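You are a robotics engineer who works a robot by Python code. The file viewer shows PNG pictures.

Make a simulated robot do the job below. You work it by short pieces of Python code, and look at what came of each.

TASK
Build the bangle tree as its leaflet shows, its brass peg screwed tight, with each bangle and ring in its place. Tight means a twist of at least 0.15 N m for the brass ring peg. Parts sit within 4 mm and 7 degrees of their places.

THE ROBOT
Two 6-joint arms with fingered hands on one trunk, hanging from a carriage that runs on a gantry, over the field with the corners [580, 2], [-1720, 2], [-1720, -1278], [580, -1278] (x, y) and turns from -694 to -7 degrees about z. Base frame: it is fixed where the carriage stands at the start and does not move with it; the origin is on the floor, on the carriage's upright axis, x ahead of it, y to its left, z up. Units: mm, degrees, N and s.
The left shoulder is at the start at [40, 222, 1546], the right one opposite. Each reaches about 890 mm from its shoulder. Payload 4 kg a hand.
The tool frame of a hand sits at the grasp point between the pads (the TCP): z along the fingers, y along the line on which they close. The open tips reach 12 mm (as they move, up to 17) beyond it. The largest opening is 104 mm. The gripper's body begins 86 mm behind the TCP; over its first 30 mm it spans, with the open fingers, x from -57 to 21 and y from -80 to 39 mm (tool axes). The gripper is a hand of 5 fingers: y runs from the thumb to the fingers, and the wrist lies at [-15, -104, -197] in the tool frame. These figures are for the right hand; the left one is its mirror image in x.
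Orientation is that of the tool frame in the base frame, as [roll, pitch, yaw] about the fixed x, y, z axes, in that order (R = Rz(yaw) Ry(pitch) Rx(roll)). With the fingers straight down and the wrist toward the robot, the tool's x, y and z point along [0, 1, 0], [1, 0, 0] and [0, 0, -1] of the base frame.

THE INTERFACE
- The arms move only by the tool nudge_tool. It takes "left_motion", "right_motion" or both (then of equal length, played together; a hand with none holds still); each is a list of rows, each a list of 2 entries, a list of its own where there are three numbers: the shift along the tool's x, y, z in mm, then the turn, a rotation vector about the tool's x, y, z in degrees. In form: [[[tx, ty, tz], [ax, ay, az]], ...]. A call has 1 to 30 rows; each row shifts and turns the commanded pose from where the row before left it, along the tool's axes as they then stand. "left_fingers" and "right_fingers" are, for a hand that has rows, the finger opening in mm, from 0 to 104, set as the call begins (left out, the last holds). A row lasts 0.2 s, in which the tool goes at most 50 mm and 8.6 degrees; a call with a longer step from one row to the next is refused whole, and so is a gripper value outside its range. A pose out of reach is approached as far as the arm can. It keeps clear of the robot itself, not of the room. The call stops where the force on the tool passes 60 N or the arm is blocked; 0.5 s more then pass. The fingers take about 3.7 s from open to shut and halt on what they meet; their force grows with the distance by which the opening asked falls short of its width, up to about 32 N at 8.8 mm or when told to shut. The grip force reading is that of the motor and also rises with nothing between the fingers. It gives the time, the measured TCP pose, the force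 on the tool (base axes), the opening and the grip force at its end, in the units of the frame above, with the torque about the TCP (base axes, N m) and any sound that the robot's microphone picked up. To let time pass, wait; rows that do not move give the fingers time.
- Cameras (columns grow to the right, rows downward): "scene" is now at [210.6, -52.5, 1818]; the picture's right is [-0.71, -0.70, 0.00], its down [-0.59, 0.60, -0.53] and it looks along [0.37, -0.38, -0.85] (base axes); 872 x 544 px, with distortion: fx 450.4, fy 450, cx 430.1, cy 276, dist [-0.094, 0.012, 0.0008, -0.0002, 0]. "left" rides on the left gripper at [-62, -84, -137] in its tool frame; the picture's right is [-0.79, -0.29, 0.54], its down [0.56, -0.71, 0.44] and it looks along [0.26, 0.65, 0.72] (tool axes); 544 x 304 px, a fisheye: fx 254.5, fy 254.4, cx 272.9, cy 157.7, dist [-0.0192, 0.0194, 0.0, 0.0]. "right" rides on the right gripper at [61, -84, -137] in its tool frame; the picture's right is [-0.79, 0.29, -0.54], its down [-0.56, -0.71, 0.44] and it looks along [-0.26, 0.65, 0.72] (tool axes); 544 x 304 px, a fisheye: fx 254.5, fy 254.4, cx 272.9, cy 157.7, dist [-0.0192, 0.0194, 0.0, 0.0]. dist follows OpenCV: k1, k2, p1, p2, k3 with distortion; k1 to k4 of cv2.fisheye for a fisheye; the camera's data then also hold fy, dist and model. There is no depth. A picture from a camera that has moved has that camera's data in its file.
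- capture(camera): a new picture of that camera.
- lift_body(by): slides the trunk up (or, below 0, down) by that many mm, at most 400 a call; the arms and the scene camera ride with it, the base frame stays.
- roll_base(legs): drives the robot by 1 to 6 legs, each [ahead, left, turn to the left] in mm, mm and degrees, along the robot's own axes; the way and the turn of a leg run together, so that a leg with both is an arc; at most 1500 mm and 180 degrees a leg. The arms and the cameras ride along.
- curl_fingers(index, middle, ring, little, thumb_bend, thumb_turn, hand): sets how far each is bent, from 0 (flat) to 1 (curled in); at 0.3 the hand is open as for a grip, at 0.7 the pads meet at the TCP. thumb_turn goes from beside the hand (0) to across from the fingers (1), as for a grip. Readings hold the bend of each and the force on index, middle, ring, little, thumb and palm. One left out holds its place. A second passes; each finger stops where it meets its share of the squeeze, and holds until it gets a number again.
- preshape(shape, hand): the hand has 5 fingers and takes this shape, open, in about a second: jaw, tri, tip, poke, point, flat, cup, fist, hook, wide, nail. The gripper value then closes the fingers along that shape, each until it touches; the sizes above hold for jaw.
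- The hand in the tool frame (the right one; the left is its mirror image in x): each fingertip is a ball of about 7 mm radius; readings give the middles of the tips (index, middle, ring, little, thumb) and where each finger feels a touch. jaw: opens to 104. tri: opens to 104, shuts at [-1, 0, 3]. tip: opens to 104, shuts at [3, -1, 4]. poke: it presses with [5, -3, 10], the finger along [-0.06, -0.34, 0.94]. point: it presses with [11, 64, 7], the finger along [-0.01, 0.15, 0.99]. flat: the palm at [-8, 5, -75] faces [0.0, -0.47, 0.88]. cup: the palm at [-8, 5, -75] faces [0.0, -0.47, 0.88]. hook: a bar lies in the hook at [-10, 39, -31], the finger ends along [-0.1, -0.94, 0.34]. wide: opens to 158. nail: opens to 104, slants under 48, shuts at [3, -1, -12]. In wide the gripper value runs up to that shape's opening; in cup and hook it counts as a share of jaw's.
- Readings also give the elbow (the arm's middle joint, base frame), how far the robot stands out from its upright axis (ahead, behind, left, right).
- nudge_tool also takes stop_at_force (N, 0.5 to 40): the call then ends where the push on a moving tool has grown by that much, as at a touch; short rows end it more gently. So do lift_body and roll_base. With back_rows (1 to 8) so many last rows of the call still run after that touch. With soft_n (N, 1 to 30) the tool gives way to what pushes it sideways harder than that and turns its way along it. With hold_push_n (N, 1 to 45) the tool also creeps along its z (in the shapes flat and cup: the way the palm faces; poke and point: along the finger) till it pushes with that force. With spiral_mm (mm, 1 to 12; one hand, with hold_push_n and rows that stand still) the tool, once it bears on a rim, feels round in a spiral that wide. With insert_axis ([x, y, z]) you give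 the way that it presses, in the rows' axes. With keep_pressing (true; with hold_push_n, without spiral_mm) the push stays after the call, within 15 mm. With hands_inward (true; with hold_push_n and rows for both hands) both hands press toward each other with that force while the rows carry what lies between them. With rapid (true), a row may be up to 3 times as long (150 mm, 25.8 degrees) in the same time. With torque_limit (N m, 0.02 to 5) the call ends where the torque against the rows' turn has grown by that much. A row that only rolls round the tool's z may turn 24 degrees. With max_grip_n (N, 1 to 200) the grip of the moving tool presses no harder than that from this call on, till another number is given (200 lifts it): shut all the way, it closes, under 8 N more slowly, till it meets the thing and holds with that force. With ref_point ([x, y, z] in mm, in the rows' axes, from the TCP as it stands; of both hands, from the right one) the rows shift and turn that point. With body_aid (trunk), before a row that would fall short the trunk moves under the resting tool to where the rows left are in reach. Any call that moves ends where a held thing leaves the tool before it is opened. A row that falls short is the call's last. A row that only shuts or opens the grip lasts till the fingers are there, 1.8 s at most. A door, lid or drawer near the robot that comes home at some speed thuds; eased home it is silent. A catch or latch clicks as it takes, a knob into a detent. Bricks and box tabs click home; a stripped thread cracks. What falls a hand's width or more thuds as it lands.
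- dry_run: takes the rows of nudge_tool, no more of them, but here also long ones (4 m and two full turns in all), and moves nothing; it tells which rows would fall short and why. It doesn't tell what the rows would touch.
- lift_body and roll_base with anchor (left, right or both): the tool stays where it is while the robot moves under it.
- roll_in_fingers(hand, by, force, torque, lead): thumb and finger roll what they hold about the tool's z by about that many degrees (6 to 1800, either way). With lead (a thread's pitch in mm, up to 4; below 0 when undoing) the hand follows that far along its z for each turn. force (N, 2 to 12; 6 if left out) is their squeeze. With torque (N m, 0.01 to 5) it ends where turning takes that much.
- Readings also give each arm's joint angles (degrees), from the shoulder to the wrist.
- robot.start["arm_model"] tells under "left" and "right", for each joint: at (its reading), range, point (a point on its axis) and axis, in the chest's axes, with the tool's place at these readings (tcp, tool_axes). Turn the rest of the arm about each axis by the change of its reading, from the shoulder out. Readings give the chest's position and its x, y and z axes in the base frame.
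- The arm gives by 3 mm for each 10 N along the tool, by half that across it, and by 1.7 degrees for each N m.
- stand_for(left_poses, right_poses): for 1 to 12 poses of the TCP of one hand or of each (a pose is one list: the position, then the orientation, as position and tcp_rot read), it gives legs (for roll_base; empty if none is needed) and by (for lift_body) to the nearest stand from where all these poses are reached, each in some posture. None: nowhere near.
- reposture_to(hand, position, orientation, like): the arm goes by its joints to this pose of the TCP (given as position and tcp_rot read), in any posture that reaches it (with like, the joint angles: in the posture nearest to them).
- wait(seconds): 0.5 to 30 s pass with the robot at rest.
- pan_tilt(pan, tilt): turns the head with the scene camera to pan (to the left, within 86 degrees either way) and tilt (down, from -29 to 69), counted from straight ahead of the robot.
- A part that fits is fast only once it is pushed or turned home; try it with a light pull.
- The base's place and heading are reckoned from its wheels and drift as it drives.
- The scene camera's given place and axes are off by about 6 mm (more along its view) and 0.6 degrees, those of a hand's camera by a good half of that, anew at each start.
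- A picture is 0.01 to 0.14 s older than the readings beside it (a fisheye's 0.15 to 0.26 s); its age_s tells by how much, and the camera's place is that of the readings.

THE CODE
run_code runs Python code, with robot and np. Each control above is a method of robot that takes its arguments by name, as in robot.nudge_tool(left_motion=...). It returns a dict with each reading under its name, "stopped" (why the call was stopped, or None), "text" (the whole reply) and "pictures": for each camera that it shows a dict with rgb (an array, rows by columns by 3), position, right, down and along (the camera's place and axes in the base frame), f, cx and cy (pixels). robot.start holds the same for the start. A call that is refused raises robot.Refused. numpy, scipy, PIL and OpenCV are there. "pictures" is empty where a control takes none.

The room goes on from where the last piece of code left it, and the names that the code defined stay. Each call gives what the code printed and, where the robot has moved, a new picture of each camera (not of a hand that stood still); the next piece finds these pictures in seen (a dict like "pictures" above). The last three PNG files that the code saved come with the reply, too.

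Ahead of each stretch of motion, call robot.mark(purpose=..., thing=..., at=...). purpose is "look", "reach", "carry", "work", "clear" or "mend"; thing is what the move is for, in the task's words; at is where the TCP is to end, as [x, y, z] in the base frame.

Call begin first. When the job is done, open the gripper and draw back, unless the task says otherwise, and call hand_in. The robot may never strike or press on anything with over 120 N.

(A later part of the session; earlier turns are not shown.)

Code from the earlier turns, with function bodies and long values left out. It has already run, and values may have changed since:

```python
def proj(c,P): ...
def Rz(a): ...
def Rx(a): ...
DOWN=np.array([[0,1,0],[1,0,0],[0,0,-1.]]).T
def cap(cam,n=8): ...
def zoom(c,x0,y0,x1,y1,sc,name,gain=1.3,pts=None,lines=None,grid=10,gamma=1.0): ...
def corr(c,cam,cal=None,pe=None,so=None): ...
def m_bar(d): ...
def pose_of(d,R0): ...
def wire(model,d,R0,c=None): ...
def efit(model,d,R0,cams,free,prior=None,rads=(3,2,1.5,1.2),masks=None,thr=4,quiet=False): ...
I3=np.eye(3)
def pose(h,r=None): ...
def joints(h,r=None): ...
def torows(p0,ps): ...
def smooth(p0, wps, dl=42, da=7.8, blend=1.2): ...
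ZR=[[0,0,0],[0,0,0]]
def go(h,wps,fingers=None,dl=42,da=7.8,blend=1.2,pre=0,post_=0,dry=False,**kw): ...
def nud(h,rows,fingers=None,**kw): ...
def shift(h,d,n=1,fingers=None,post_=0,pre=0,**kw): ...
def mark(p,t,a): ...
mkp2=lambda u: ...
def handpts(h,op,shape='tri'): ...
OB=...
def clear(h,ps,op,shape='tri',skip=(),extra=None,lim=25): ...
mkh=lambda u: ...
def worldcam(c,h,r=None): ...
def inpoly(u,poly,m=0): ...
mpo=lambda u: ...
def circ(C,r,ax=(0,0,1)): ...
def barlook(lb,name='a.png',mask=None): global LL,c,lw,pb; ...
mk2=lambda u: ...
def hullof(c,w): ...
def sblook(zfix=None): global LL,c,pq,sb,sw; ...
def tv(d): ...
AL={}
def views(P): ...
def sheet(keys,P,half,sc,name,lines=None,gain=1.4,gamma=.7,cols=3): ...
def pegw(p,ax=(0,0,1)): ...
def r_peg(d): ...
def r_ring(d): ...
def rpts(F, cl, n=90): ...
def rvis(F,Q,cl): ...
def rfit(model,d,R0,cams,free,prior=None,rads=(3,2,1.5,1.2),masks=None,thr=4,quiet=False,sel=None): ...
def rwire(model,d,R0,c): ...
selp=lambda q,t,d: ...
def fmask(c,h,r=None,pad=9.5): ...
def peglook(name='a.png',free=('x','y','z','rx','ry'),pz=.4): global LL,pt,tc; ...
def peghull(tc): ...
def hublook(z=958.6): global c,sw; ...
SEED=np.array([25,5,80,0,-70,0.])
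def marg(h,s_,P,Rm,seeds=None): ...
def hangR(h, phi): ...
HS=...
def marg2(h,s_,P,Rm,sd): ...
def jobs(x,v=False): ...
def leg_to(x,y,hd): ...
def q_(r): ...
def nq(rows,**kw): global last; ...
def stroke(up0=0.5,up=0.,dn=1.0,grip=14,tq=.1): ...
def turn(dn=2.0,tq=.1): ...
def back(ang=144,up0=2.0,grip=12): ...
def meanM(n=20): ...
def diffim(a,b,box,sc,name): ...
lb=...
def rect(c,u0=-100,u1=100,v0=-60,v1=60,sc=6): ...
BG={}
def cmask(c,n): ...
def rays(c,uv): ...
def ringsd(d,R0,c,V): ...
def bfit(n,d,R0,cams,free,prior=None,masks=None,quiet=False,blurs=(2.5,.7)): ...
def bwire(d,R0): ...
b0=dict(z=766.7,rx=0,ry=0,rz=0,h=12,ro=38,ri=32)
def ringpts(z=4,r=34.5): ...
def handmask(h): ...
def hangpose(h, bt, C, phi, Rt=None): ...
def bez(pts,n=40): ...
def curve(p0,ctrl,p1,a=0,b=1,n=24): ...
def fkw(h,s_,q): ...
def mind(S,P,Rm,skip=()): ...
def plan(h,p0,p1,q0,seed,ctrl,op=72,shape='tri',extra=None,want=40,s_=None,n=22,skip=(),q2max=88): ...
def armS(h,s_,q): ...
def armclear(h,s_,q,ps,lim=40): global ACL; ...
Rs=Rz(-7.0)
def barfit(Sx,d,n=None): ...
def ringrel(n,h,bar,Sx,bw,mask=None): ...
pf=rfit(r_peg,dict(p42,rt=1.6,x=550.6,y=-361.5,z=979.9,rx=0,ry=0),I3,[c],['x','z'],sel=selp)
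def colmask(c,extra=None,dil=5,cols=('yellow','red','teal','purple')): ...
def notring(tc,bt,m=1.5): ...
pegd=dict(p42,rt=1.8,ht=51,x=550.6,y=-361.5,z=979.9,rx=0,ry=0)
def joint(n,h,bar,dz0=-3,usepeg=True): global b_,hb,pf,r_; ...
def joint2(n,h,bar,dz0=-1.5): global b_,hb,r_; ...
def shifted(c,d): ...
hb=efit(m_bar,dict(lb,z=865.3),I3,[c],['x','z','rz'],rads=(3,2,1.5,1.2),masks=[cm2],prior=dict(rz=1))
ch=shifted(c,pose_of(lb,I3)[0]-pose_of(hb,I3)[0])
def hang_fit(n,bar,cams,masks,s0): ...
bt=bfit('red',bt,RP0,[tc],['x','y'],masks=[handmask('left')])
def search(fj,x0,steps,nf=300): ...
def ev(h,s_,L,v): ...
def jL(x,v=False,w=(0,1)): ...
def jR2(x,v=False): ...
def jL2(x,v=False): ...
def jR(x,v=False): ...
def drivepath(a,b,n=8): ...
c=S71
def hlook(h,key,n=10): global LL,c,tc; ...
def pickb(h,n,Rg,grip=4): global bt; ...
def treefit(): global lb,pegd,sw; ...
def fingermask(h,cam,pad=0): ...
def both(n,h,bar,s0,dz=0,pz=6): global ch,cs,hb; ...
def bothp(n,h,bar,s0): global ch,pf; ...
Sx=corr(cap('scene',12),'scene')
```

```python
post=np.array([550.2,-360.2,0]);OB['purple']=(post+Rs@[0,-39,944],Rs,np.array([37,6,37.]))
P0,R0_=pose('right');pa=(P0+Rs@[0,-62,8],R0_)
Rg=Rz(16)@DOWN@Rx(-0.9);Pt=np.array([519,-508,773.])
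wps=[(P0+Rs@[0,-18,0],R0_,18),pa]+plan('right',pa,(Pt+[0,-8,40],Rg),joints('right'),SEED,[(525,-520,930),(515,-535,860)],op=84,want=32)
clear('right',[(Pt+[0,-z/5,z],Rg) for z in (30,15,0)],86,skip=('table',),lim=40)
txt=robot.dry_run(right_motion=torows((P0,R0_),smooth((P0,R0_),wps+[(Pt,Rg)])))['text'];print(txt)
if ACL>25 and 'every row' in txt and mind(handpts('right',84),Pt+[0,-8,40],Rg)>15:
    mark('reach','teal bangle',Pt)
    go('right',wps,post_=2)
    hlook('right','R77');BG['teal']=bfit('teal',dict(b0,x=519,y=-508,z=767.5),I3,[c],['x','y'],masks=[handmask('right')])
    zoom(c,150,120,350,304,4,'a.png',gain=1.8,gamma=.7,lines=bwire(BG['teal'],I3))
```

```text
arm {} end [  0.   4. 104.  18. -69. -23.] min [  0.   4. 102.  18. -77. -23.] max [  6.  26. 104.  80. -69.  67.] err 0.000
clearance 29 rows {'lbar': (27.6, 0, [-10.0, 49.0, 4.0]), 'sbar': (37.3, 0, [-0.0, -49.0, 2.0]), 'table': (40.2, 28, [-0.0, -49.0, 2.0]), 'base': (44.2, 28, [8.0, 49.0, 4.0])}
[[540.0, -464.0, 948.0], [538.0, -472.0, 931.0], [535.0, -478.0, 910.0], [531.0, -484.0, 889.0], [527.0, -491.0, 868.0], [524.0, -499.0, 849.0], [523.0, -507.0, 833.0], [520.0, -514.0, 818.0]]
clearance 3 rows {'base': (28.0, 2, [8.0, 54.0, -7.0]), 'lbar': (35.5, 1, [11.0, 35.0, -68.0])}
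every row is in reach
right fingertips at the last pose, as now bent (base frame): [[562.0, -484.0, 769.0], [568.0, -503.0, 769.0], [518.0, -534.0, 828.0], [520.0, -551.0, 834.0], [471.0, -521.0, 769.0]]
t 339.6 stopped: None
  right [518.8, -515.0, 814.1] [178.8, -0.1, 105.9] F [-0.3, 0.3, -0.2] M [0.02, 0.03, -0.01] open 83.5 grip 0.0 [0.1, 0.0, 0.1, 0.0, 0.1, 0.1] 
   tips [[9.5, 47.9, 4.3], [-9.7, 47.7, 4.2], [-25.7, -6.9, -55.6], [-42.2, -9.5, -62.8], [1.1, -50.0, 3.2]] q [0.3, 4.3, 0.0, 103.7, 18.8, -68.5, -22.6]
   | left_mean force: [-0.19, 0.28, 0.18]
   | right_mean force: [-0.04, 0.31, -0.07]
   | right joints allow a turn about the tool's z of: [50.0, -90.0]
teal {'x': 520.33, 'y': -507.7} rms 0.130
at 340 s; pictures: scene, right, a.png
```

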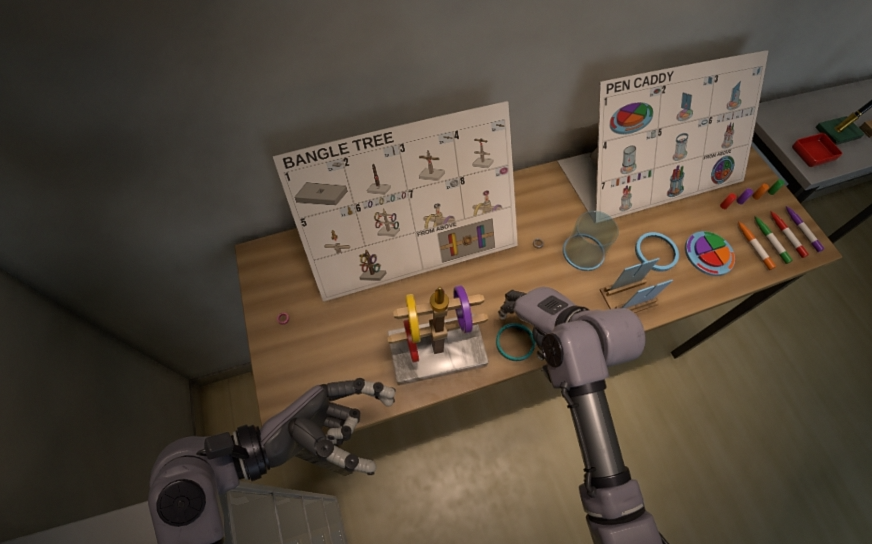

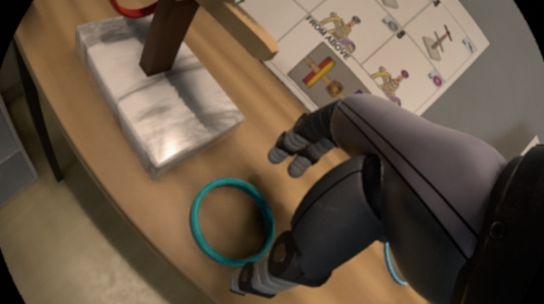

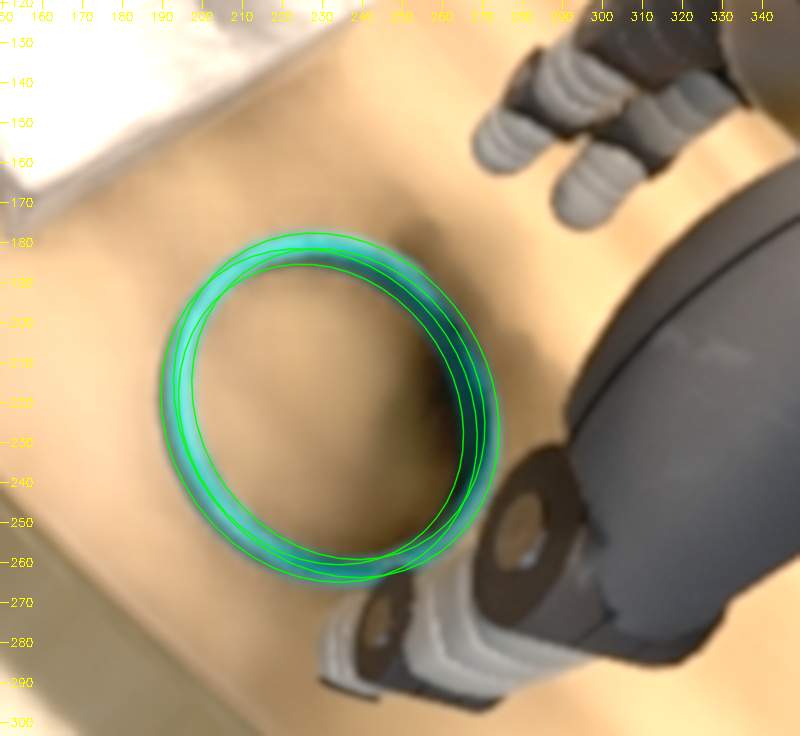

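```python
BG['teal'].update(x=519.8,y=-508.2)
if pickb('right','teal',Rg):
    Rl=Rz(-4.8);bt.update(rx=.6,ry=.8,x=bt['x']-.7)
    p0=pose('right');p1=hangpose('right',bt,post+Rl@[0,-106,859],45,Rz(-3.5))
    wps=plan('right',p0,p1,joints('right'),HS[0],[(520,-515,830),(530,-500,858)],extra=ringpts(),want=30)
    txt=robot.dry_run(right_motion=torows(p0,smooth(p0,wps+[hangpose('right',bt,post+Rl@[0,-49,850],45,Rz(-3.5))])))['text'];print(txt)
```

```text
t 340.6 stopped: None
  right [520.3, -507.4, 781.0] [179.3, 0.1, 105.9] F [-0.3, 0.0, 0.4] M [0.02, 0.01, 0.02] open 83.5 grip 0.1 [0.0, 0.0, 0.0, 0.2, 0.1, 0.0] 
   tips [[9.5, 47.9, 4.3], [-9.7, 47.7, 4.2], [-25.7, -6.9, -55.6], [-42.2, -9.5, -62.8], [1.1, -50.0, 3.2]] q [0.4, 2.4, 0.0, 98.1, 17.4, -63.6, -24.8]
   | right joints allow a turn about the tool's z of: [50.0, -150.0]
t 342.5 stopped: stopped in row 7 (right hand): the force on the tool changed by as much as was asked; the commanded pose now lies on the row's line, as far along as the tool got
  right [519.7, -507.8, 771.3] [179.3, 0.2, 105.9] F [-0.3, 0.2, 0.9] M [-0.02, 0.0, -0.03] open 83.0 grip 0.0 [0.1, 0.3, 0.0, 0.0, 0.3, 0.0] 
   tips [[9.5, 47.9, 4.3], [-9.7, 47.7, 4.2], [-25.7, -6.9, -55.6], [-42.2, -9.5, -62.8], [-0.5, -48.9, 3.0]] q [0.5, 2.3, 0.0, 96.3, 17.5, -62.0, -25.4]
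   | right joints allow a turn about the tool's z of: [50.0, -150.0]
   | stopped in row 7 (right hand): the force on the tool changed by as much as was asked; the commanded pose now lies on the row's line, as far along as the tool got
t 344.4 stopped: None
  right [520.1, -508.6, 770.4] [179.3, 0.2, 105.9] F [-0.2, -1.0, 0.6] M [0.02, 0.05, 0.0] open 66.4 grip 3.5 [2.0, 2.0, 0.1, 0.1, 3.8, 0.1] 
   tips [[9.3, 40.7, 4.4], [-9.3, 41.3, 3.8], [-27.1, -6.1, -61.9], [-41.8, -9.0, -68.7], [-0.1, -43.2, 3.1]] q [0.5, 2.4, 0.0, 96.5, 17.5, -62.1, -25.3]
   | left_mean force: [-0.1, 0.0, -0.25]
   | right_mean force: [0.03, -0.11, 0.05]
   | right_touch: [[7.8, 34.6, 3.9], [-10.1, 35.4, 5.2], -, -, [-0.6, -36.9, 2.9]]
   | right joints allow a turn about the tool's z of: [50.0, -150.0]
t 345.5 stopped: None
  right [519.1, -507.2, 801.1] [179.3, 0.2, 105.9] F [-0.6, 0.5, 0.0] M [0.0, 0.02, 0.0] open 66.4 grip 4.4 [1.9, 2.1, 0.0, 0.1, 3.8, 0.1] 
   tips [[9.3, 40.7, 4.4], [-9.3, 41.3, 3.8], [-27.1, -6.1, -61.9], [-41.8, -9.0, -68.7], [-0.1, -43.2, 3.1]] q [0.5, 2.4, 0.0, 101.9, 16.9, -67.2, -23.6]
   | left_mean force: [-0.1, -0.03, -0.02]
   | right_mean force: [-0.24, 0.23, 0.09]
   | right_touch: [[8.0, 35.2, 4.4], [-10.5, 34.8, 4.6], -, -, [-1.1, -37.3, 3.5]]
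   | right joints allow a turn about the tool's z of: [40.0, -100.0]
teal {'x': -0.76, 'y': -0.78, 'rx': 0.24, 'ry': 0.91} rms 0.116
 arm {'dividers': (45, 27)} end [  8.  21.  82.  83. -71.  49.] min [  1.   3.  82.  18. -74. -22.] max [  9.  22. 102.  83. -68.  49.] err 0.000
clearance 28 rows {'table': (27.8, 27, [-47.0, 35.0, -68.0]), 'base': (26.3, 0, [30.0, 17.0, 4.0]), 'lbar': (19.1, 27, [17.0, -30.0, 4.0])}
[[519.0, -507.0, 801.0], [523.0, -506.0, 808.0], [526.0, -506.0, 815.0], [528.0, -505.0, 823.0], [531.0, -504.0, 833.0], [534.0, -499.0, 842.0], [538.0, -490.0, 850.0], [541.0, -476.0, 857.0]]
every row is in reach
right fingertips at the last pose, as now bent (base frame): [[582.0, -413.0, 829.0], [570.0, -412.0, 815.0], [521.0, -476.0, 837.0], [508.0, -481.0, 829.0], [518.0, -410.0, 882.0]]
at 346 s; pictures: scene, right, a.png
```

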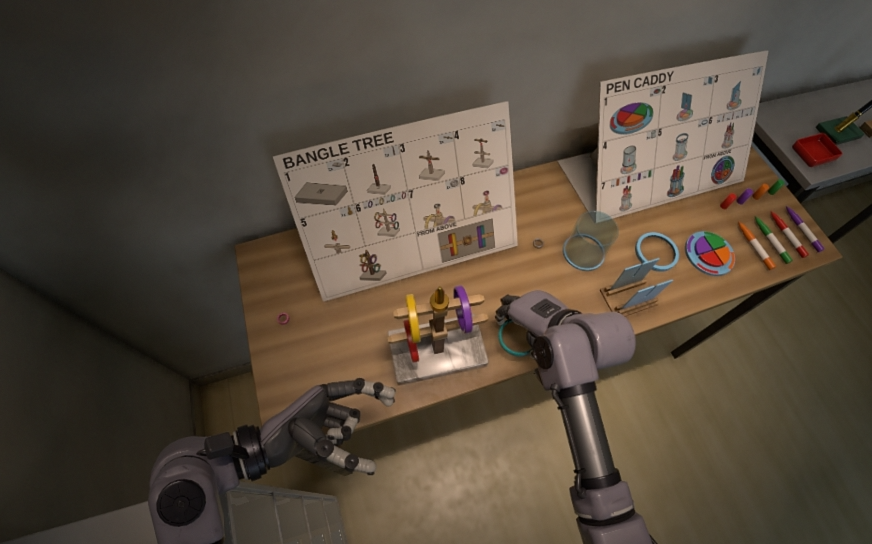

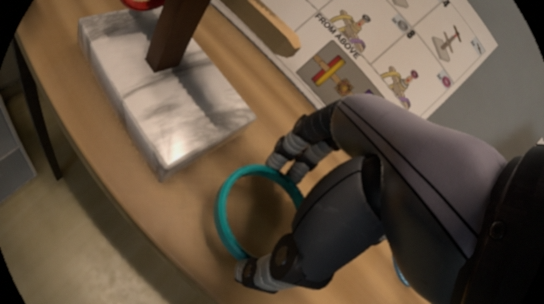

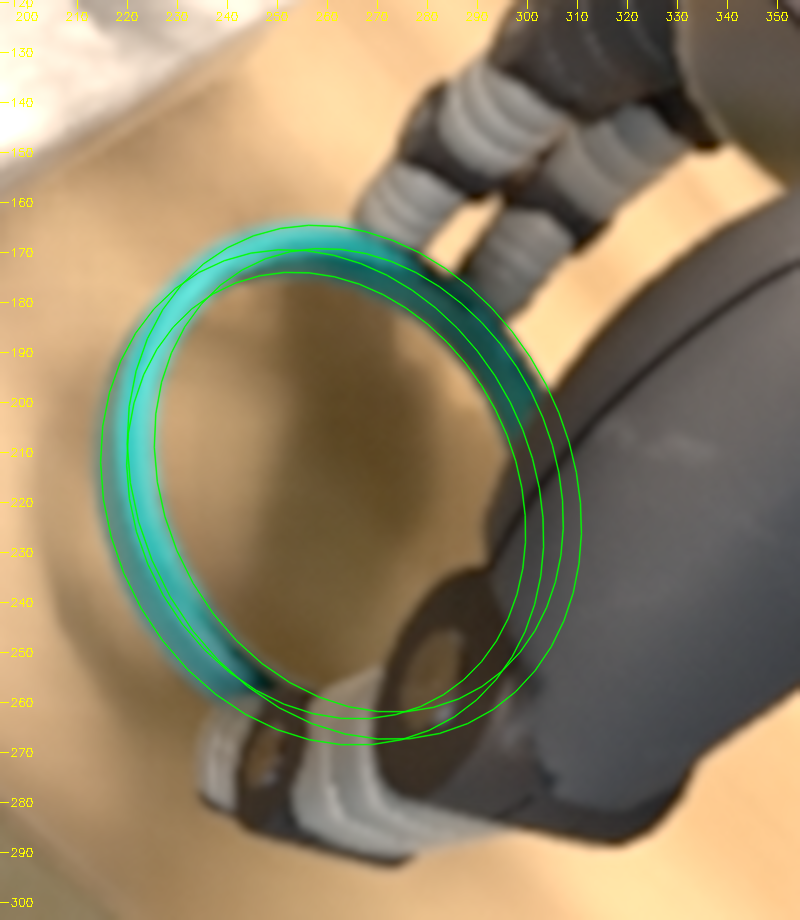

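```python
bt['x']=-.7
p1=hangpose('right',bt,post+Rl@[0,-106,858],45,Rz(-4.5))
wps=plan('right',p0,p1,joints('right'),HS[0],[(520,-515,830),(530,-500,858)],extra=ringpts(),want=30)
go('right',wps+[hangpose('right',bt,post+Rl@[0,-58,857],45,Rz(-4.5))+(20,),hangpose('right',bt,post+Rl@[0,-49,854.5],45,Rz(-4.5))+(10,)],post_=2)
hlook('right','R78');Sx=corr(cap('scene',12),'scene');treefit();dt,Rt_=both('teal','right',lb,-49,dz=-2)
```

```text
arm {} end [  7.  21.  83.  83. -70.  49.] min [  1.   3.  83.  18. -73. -22.] max [  8.  22. 102.  83. -68.  49.] err 0.000
clearance 28 rows {'table': (26.2, 27, [-47.0, 35.0, -68.0]), 'base': (26.3, 0, [30.0, 17.0, 4.0]), 'lbar': (18.4, 27, [17.0, -30.0, 4.0])}
[[519.0, -507.0, 801.0], [523.0, -506.0, 808.0], [527.0, -505.0, 814.0], [530.0, -504.0, 821.0], [532.0, -501.0, 828.0], [535.0, -497.0, 837.0], [538.0, -489.0, 847.0], [541.0, -476.0, 855.0]]
t 349.8 stopped: None
  right [547.0, -414.7, 855.8] [-91.5, -45.1, -3.3] F [0.3, -1.0, 0.4] M [0.0, 0.01, 0.01] open 66.4 grip 3.8 [2.0, 1.9, 0.0, 0.1, 3.9, 0.1] 
   tips [[9.3, 40.7, 4.4], [-9.3, 41.3, 3.8], [-27.1, -6.1, -61.9], [-41.8, -9.0, -68.7], [-0.1, -43.2, 3.1]] q [6.3, 13.7, 0.0, 86.5, 74.3, -69.1, 52.2]
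   | left_mean force: [-0.17, 0.2, -0.17]
   | right_mean force: [-0.26, -0.32, -0.3]
   | right_touch: [[7.5, 34.4, 4.6], [-9.7, 34.9, 4.5], -, -, [-1.1, -37.6, 3.5]]
   | right joints allow a turn about the tool's z of: [80.0, -70.0]
{'x': 550.22, 'y': -360.05} n [213] mad 0.13
{'x': 549.81, 'y': -358.68, 'rz': -7.48} n [87] mad 0.12
{'x': 549.88, 'y': -359.96, 'rz': -4.68} n [141] mad 0.13
{'x': 551.65, 'z': 867.04, 'rz': -5.26} n [88] mad 0.27
teal across -0.3 along -46.7 dz 1.7 yaw -0.7 lean -1.7
at 350 s; pictures: scene, right, a.png, b.png
```

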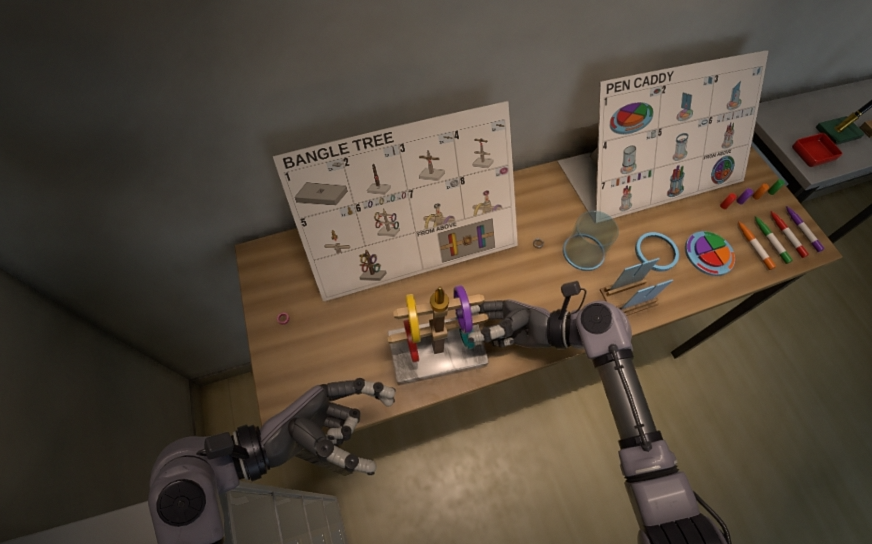

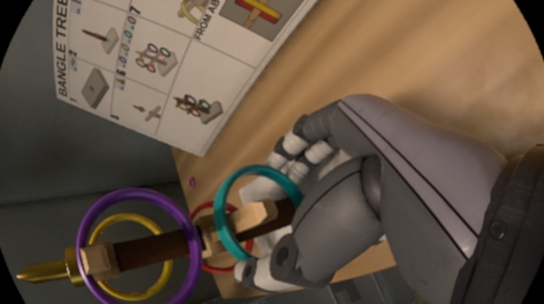

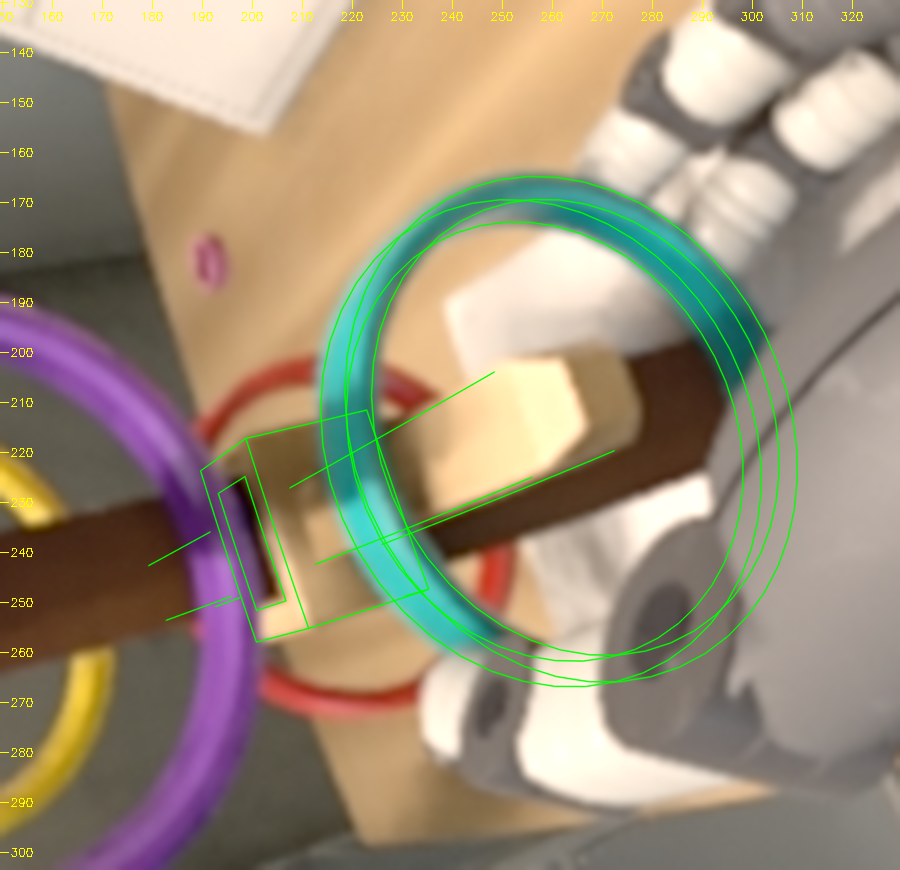

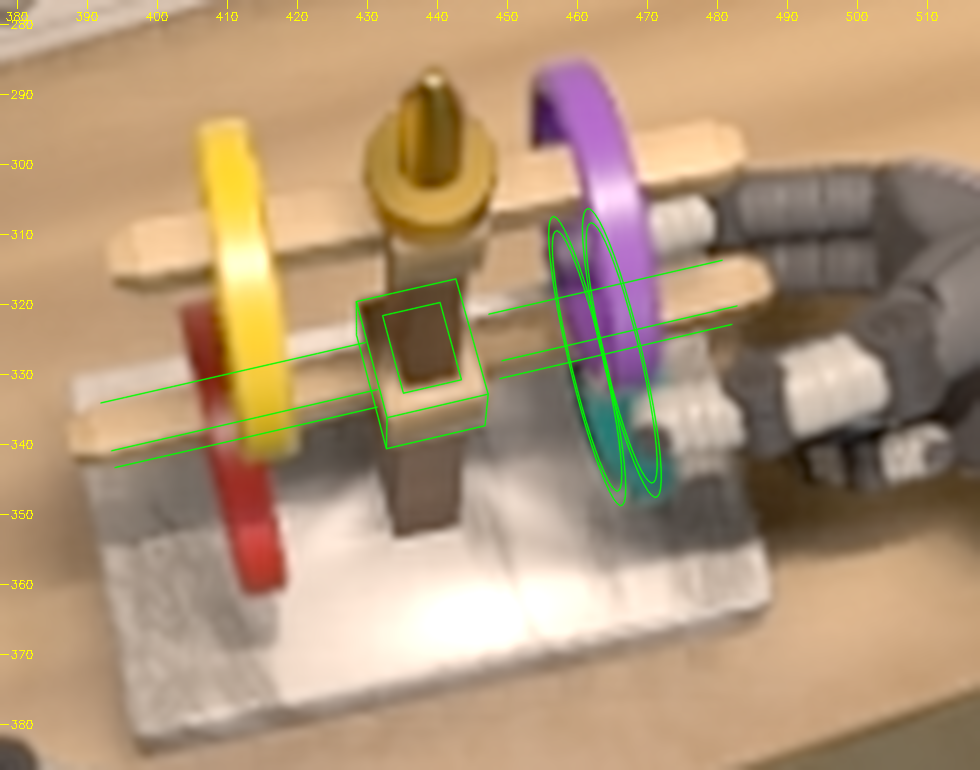

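```python
def tealfit():
    global dt,Rt_,hb,ch
    hb=efit(m_bar,dict(lb,z=866.3),I3,[c],['x','z','rz','rx'],rads=(3,2,1.5,1.2),masks=[colmask(c,handmask('right'),dil=3)],prior=dict(rz=.5,rx=1.),thr=2.5);ch=shifted(c,pose_of(lb,I3)[0]-pose_of(hb,I3)[0])
    fm=fingermask('right',Sx);dt,Rt_=hang_fit('teal',lb,[ch,Sx],[handmask('right'),lambda u:fm(u)&(u[:,1]>332)],-49)
    zoom(ch,150,130,330,304,5,'a.png',gain=1.7,gamma=.7,lines=wire(m_bar,dict(lb,rz=hb['rz'],rx=hb['rx']),I3,ch)+bwire(dt,Rt_))
    zoom(Sx,425,300,495,360,14,'b.png',gain=1.8,gamma=.7,lines=bwire(dt,Rt_))
tealfit()
```

```text
{'x': 551.63, 'z': 866.98, 'rz': -5.25, 'rx': -0.3} n [83] mad 0.26
teal across -0.6 along -48.3 dz 2.9 yaw -0.8 lean 0.1
at 350 s; pictures: a.png, b.png
```

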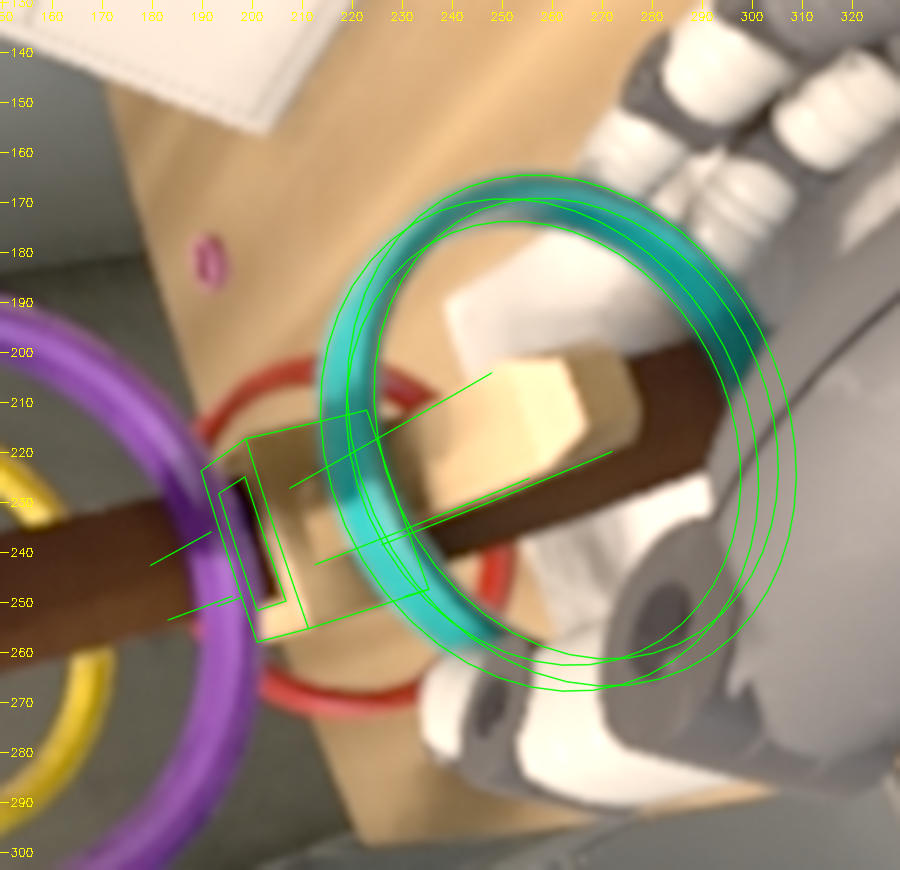

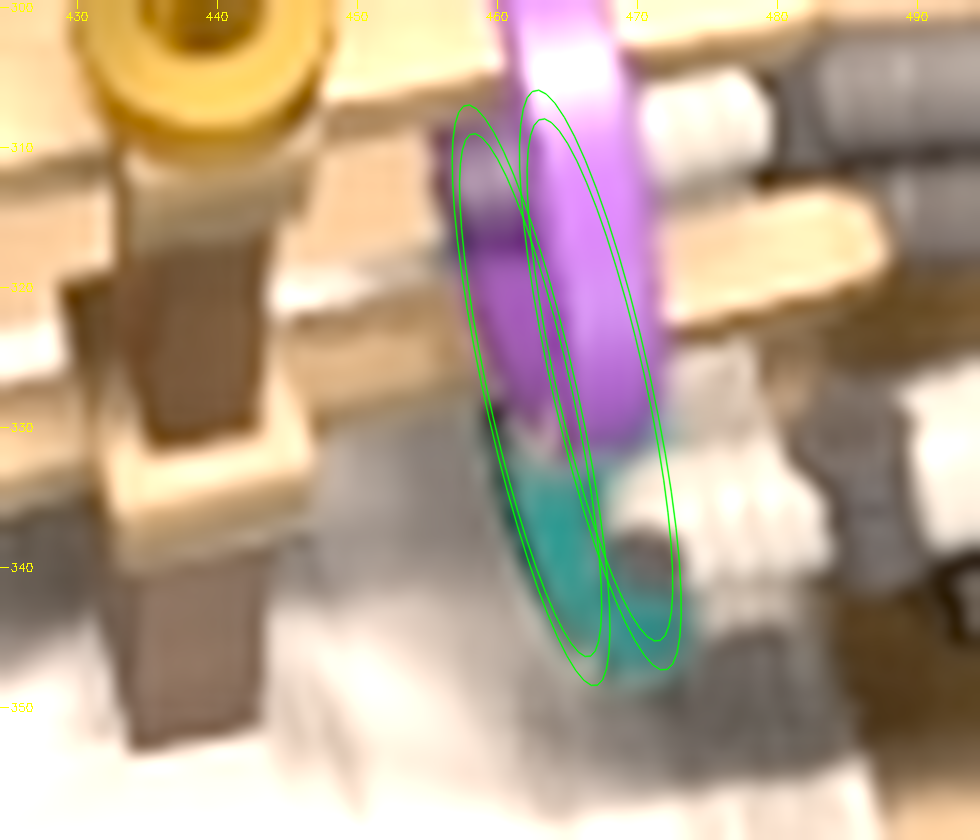

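```python
r=shift('right',Rl@[0.4,-0.4,-3.1],n=3,post_=1,stop_at_force=3)
Sx=corr(cap('scene',12),'scene');treefit()
if not r['stopped']:
    mark('clear','teal bangle',pose('right')[0]+Rl@[0,-60,10])
    nud('right',[ZR]*5,fingers=83)
hlook('right','R79');Sx=corr(cap('scene',12),'scene');treefit();tealfit()
```

```text
t 351.0 stopped: None
  right [548.2, -416.1, 852.6] [-91.5, -45.1, -3.2] F [0.0, 0.0, 0.0] M [0.0, 0.0, -0.02] open 66.3 grip 4.0 [2.0, 2.2, 0.1, 0.1, 4.2, 0.0] 
   tips [[9.3, 40.7, 4.4], [-9.3, 41.3, 3.8], [-27.1, -6.1, -61.9], [-41.8, -9.0, -68.7], [-1.0, -42.8, 3.4]] q [6.6, 13.6, 0.0, 85.5, 74.4, -69.0, 51.5]
   | right_touch: [[8.0, 34.7, 4.7], [-10.1, 35.0, 3.5], -, -, [-0.9, -36.7, 2.7]]
   | right joints allow a turn about the tool's z of: [90.0, -70.0]
{'x': 550.3, 'y': -360.07} n [216] mad 0.17
{'x': 549.81, 'y': -358.63, 'rz': -7.48} n [87] mad 0.13
{'x': 549.85, 'y': -360.09, 'rz': -4.88} n [144] mad 0.13
t 353.3 stopped: None
  right [548.2, -416.1, 852.6] [-91.5, -45.1, -3.2] F [0.7, 0.2, 0.2] M [-0.01, 0.01, 0.0] open 80.8 grip 0.0 [0.0, 0.0, 0.0, 0.0, 0.1, 0.0] 
   tips [[10.5, 48.6, 3.9], [-10.1, 48.6, 4.5], [-25.9, -7.1, -54.1], [-41.9, -9.7, -62.4], [-0.2, -50.4, 1.7]] q [6.6, 13.6, 0.0, 85.6, 74.4, -69.0, 51.5]
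   | left_mean force: [0.01, -0.15, 0.03]
   | right_mean force: [0.25, -0.06, 0.01]
   | right joints allow a turn about the tool's z of: [90.0, -70.0]
{'x': 550.26, 'y': -360.22} n [217] mad 0.16
{'x': 549.79, 'y': -358.77, 'rz': -7.61} n [84] mad 0.13
{'x': 549.67, 'y': -360.45, 'rz': -5.52} n [141] mad 0.13
{'x': 552.1, 'z': 866.41, 'rz': -5.56, 'rx': 0.24} n [113] mad 0.34
teal across 0.5 along -48.2 dz -1.2 yaw -0.0 lean -0.1
at 353 s; pictures: scene, right, a.png, b.png
```

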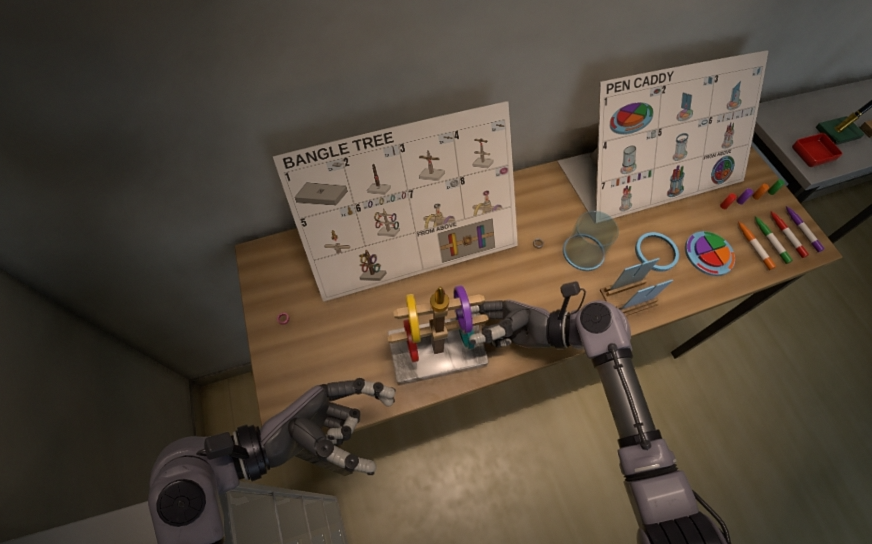

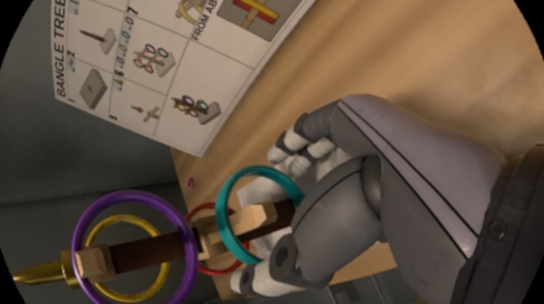

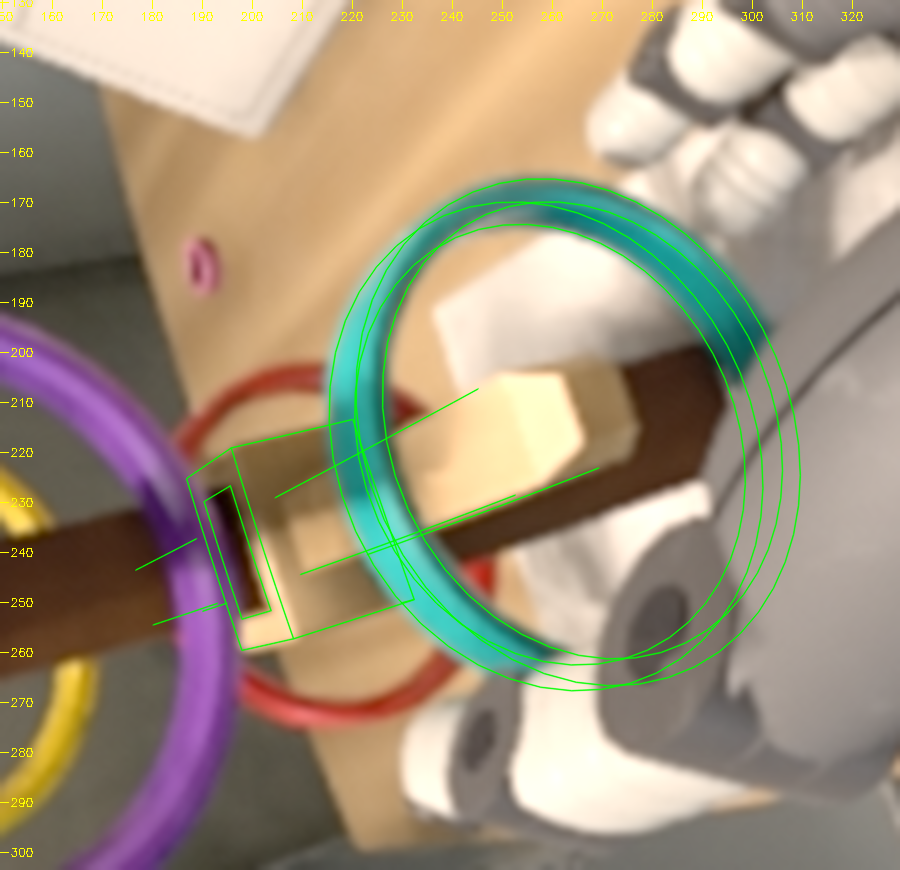

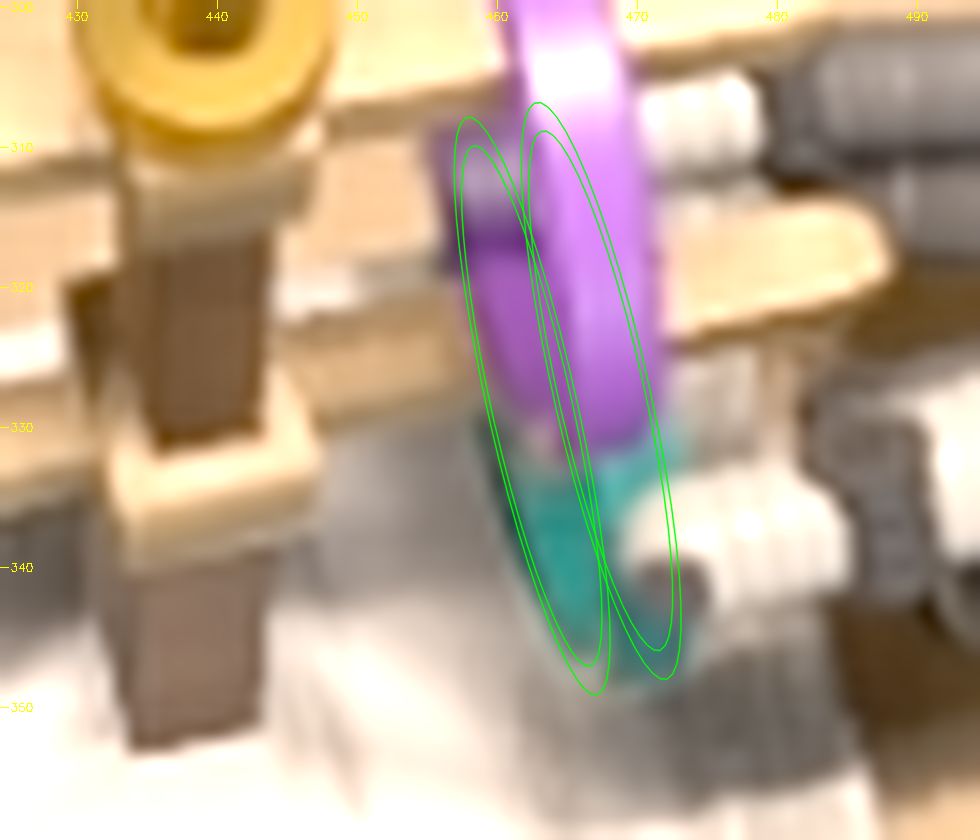

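```python
OB['teal']=(post+Rl@[0,-48.5,852],Rl,np.array([37,6,37.]))
AL['S79']=Sx
rg=dict(z=765.5,rx=0,ry=0,rz=0,h=7,ro=11.3,ri=8.7)
pk=rfit(r_ring,dict(rg,x=707,y=-94),I3,[AL['L29'],AL['L30']],['x','y','h','ro','ri'],rads=(1.5,1.2,1),prior=dict(h=1,ro=1,ri=1))
sheet(['L29','L30','L47','S79','R79','S70'],(707,-94,766),22,11,'a.png',lines=None)
sheet(['L29','L30'],(707,-94,766),22,11,'b.png',lines=rwire(r_ring,pk,I3,AL['L29']),cols=2)
sheet(['L60','Hred','L41','L62','S79','S70'],(708,-643,766),18,13,'c.png',lines=[circ((708,-643,769),11.3)])
```

```text
{'x': 705.65, 'y': -94.21, 'h': 6.48, 'ro': 11.02, 'ri': 8.63} n [264, 269] mad 0.26
at 353 s; pictures: a.png, b.png, c.png
```

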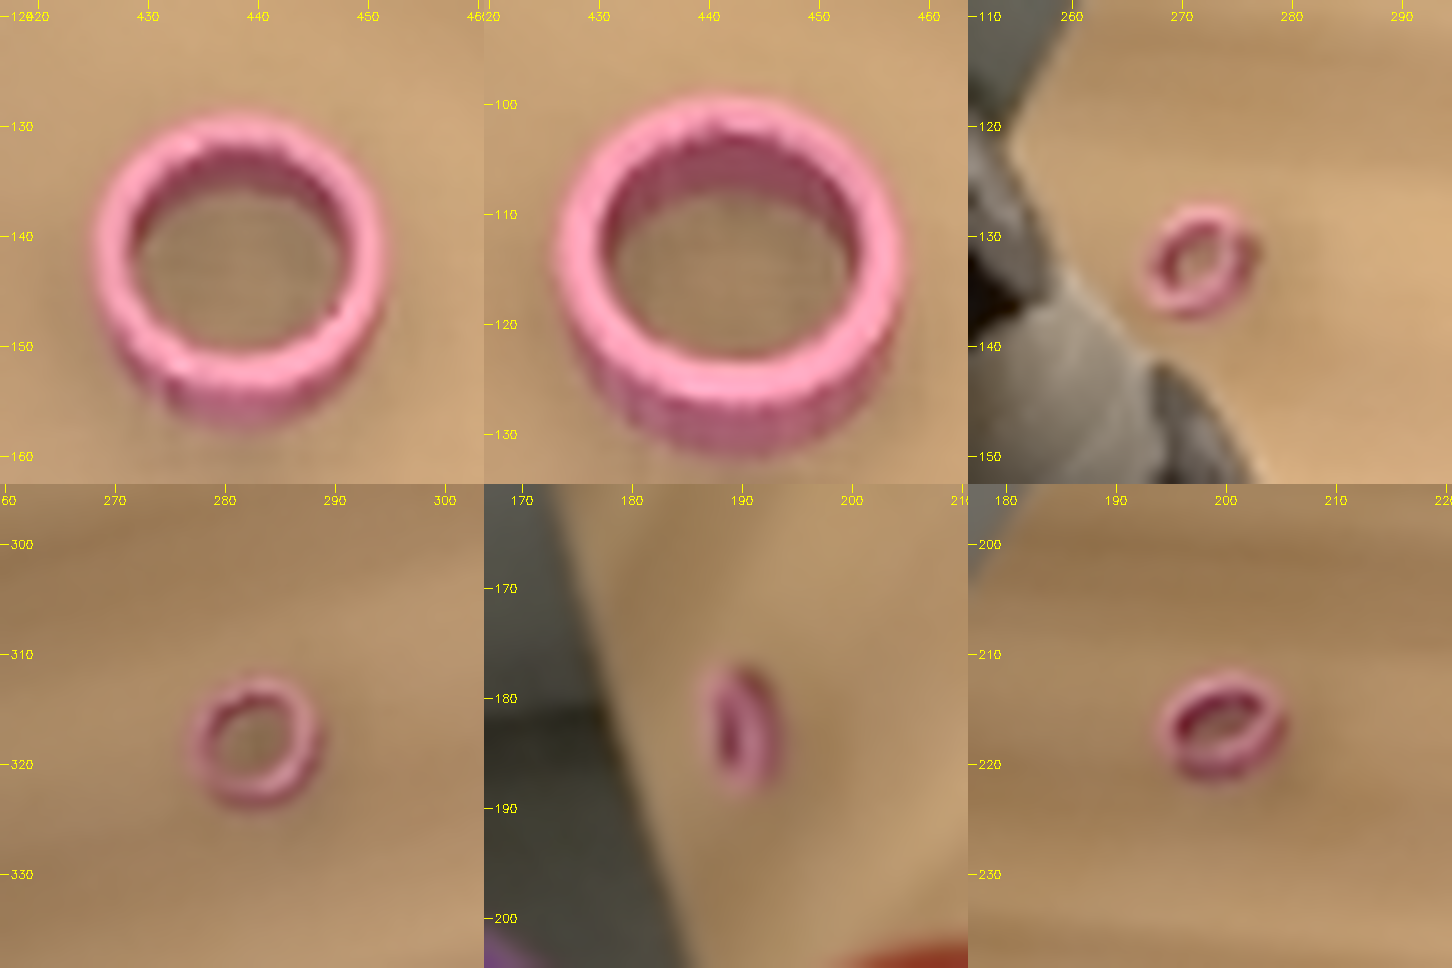

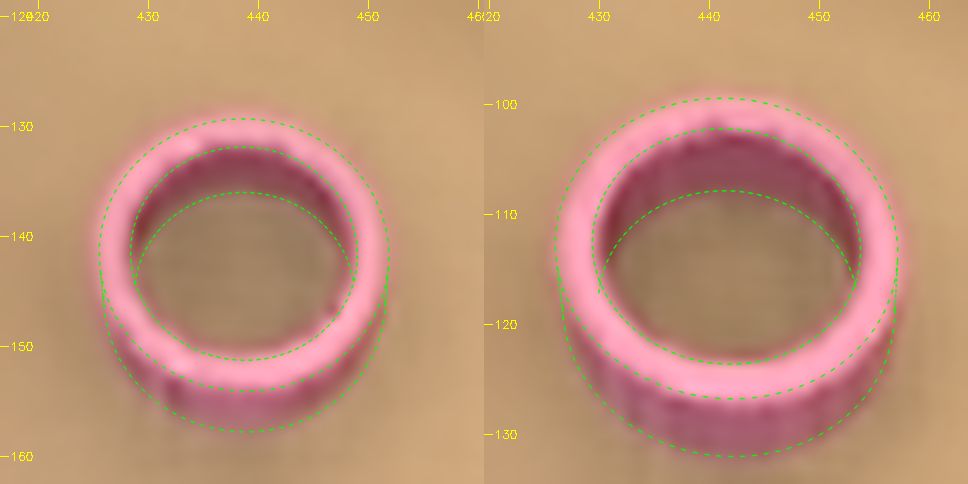

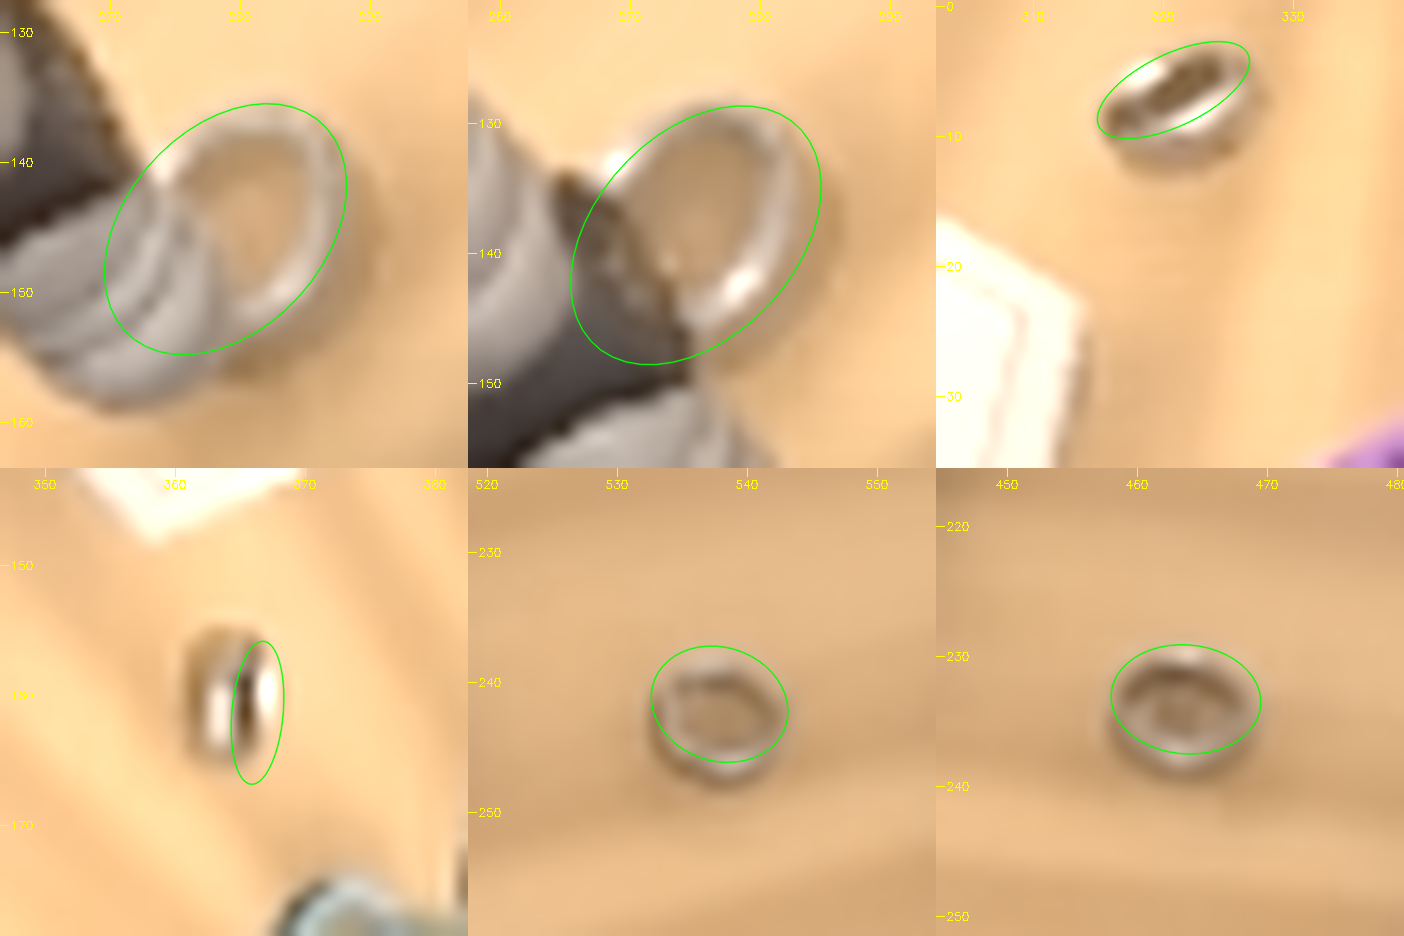

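```python
SV=np.array([707,-642.7,765.]);PK=np.array([706,-94.2,765.]);TP=np.array([551,-361,992.])
for yw in (-20,-10,0,10,20,30):
    Rg=Rz(yw)@DOWN;print(yw,end=' ');clear('left',[(SV-Rg@[-3,-1,0]+[0,0,z],Rg) for z in (40,20,0)],34,'tip',skip=('table',),extra=[(46,28,-42,10),(28,30,-38,10)],lim=40)
def jL(x,v=False):
    return ev('left',(x[0],x[1],x[2],min(x[3],-7)),[(SV,Rz(np.clip(x[4],12,30))@DOWN,SEED),(PK,Rz(np.clip(x[5],-10,45))@DOWN,SEED),(TP,Rz(x[6])@DOWN,SEED),(TP+[0,0,62],Rz(x[6])@DOWN,SEED)],v)
xL=search(jL,[-61,-595,1206,-27,14,40,10],[30,30,30,4,5,5,15],500)
xL2=search(jL,[-100,-560,1170,-32,14,40,-10],[30,30,30,4,5,5,15],400)
```

```text
-20 clearance 3 rows {'leaflet': (-7.0, 2, [44.0, 12.0, -35.0]), 'cup': (20.2, 2, [-11.0, 5.0, -90.0])}
-10 clearance 3 rows {'leaflet': (-9.8, 2, [47.0, 35.0, -68.0]), 'cup': (20.0, 2, [-61.0, -86.0, -137.0])}
0 clearance 3 rows {'leaflet': (-7.0, 2, [46.0, 28.0, -42.0]), 'cup': (20.0, 2, [-61.0, -86.0, -137.0])}
10 clearance 3 rows {'leaflet': (-1.1, 2, [28.0, 30.0, -38.0]), 'cup': (18.5, 2, [-11.0, -30.0, -115.0])}
20 clearance 3 rows {'leaflet': (0.8, 2, [28.0, 30.0, -38.0]), 'cup': (14.7, 2, [-11.0, -30.0, -115.0])}
30 clearance 3 rows {'leaflet': (6.3, 2, [28.0, 30.0, -38.0]), 'cup': (9.4, 2, [0.0, -38.0, -90.0])}
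[ -60. -586. 1195.  -26.   14.   44.    4.] 10.3
   10 [ 48.  -5.  37. -32. -60.  52.]
   10 [ 35.  42.  37.   7. -54.  48.]
   10 [  5.  68. 130.  42. -92.  62.]
   10 [  19.   65.  130.   47. -104.   58.]
[ -83. -580. 1130.  -26.    9.   45.  -16.] 11.3
   11 [ 54.  -4.  39. -28. -65.  46.]
   12 [ 41.  44.  39.   6. -62.  45.]
   12 [  5.  91. 124.  67. -68.  48.]
   11 [  34.   64.  121.   61. -104.   35.]
at 353 s; pictures: none, as the robot has not moved
```

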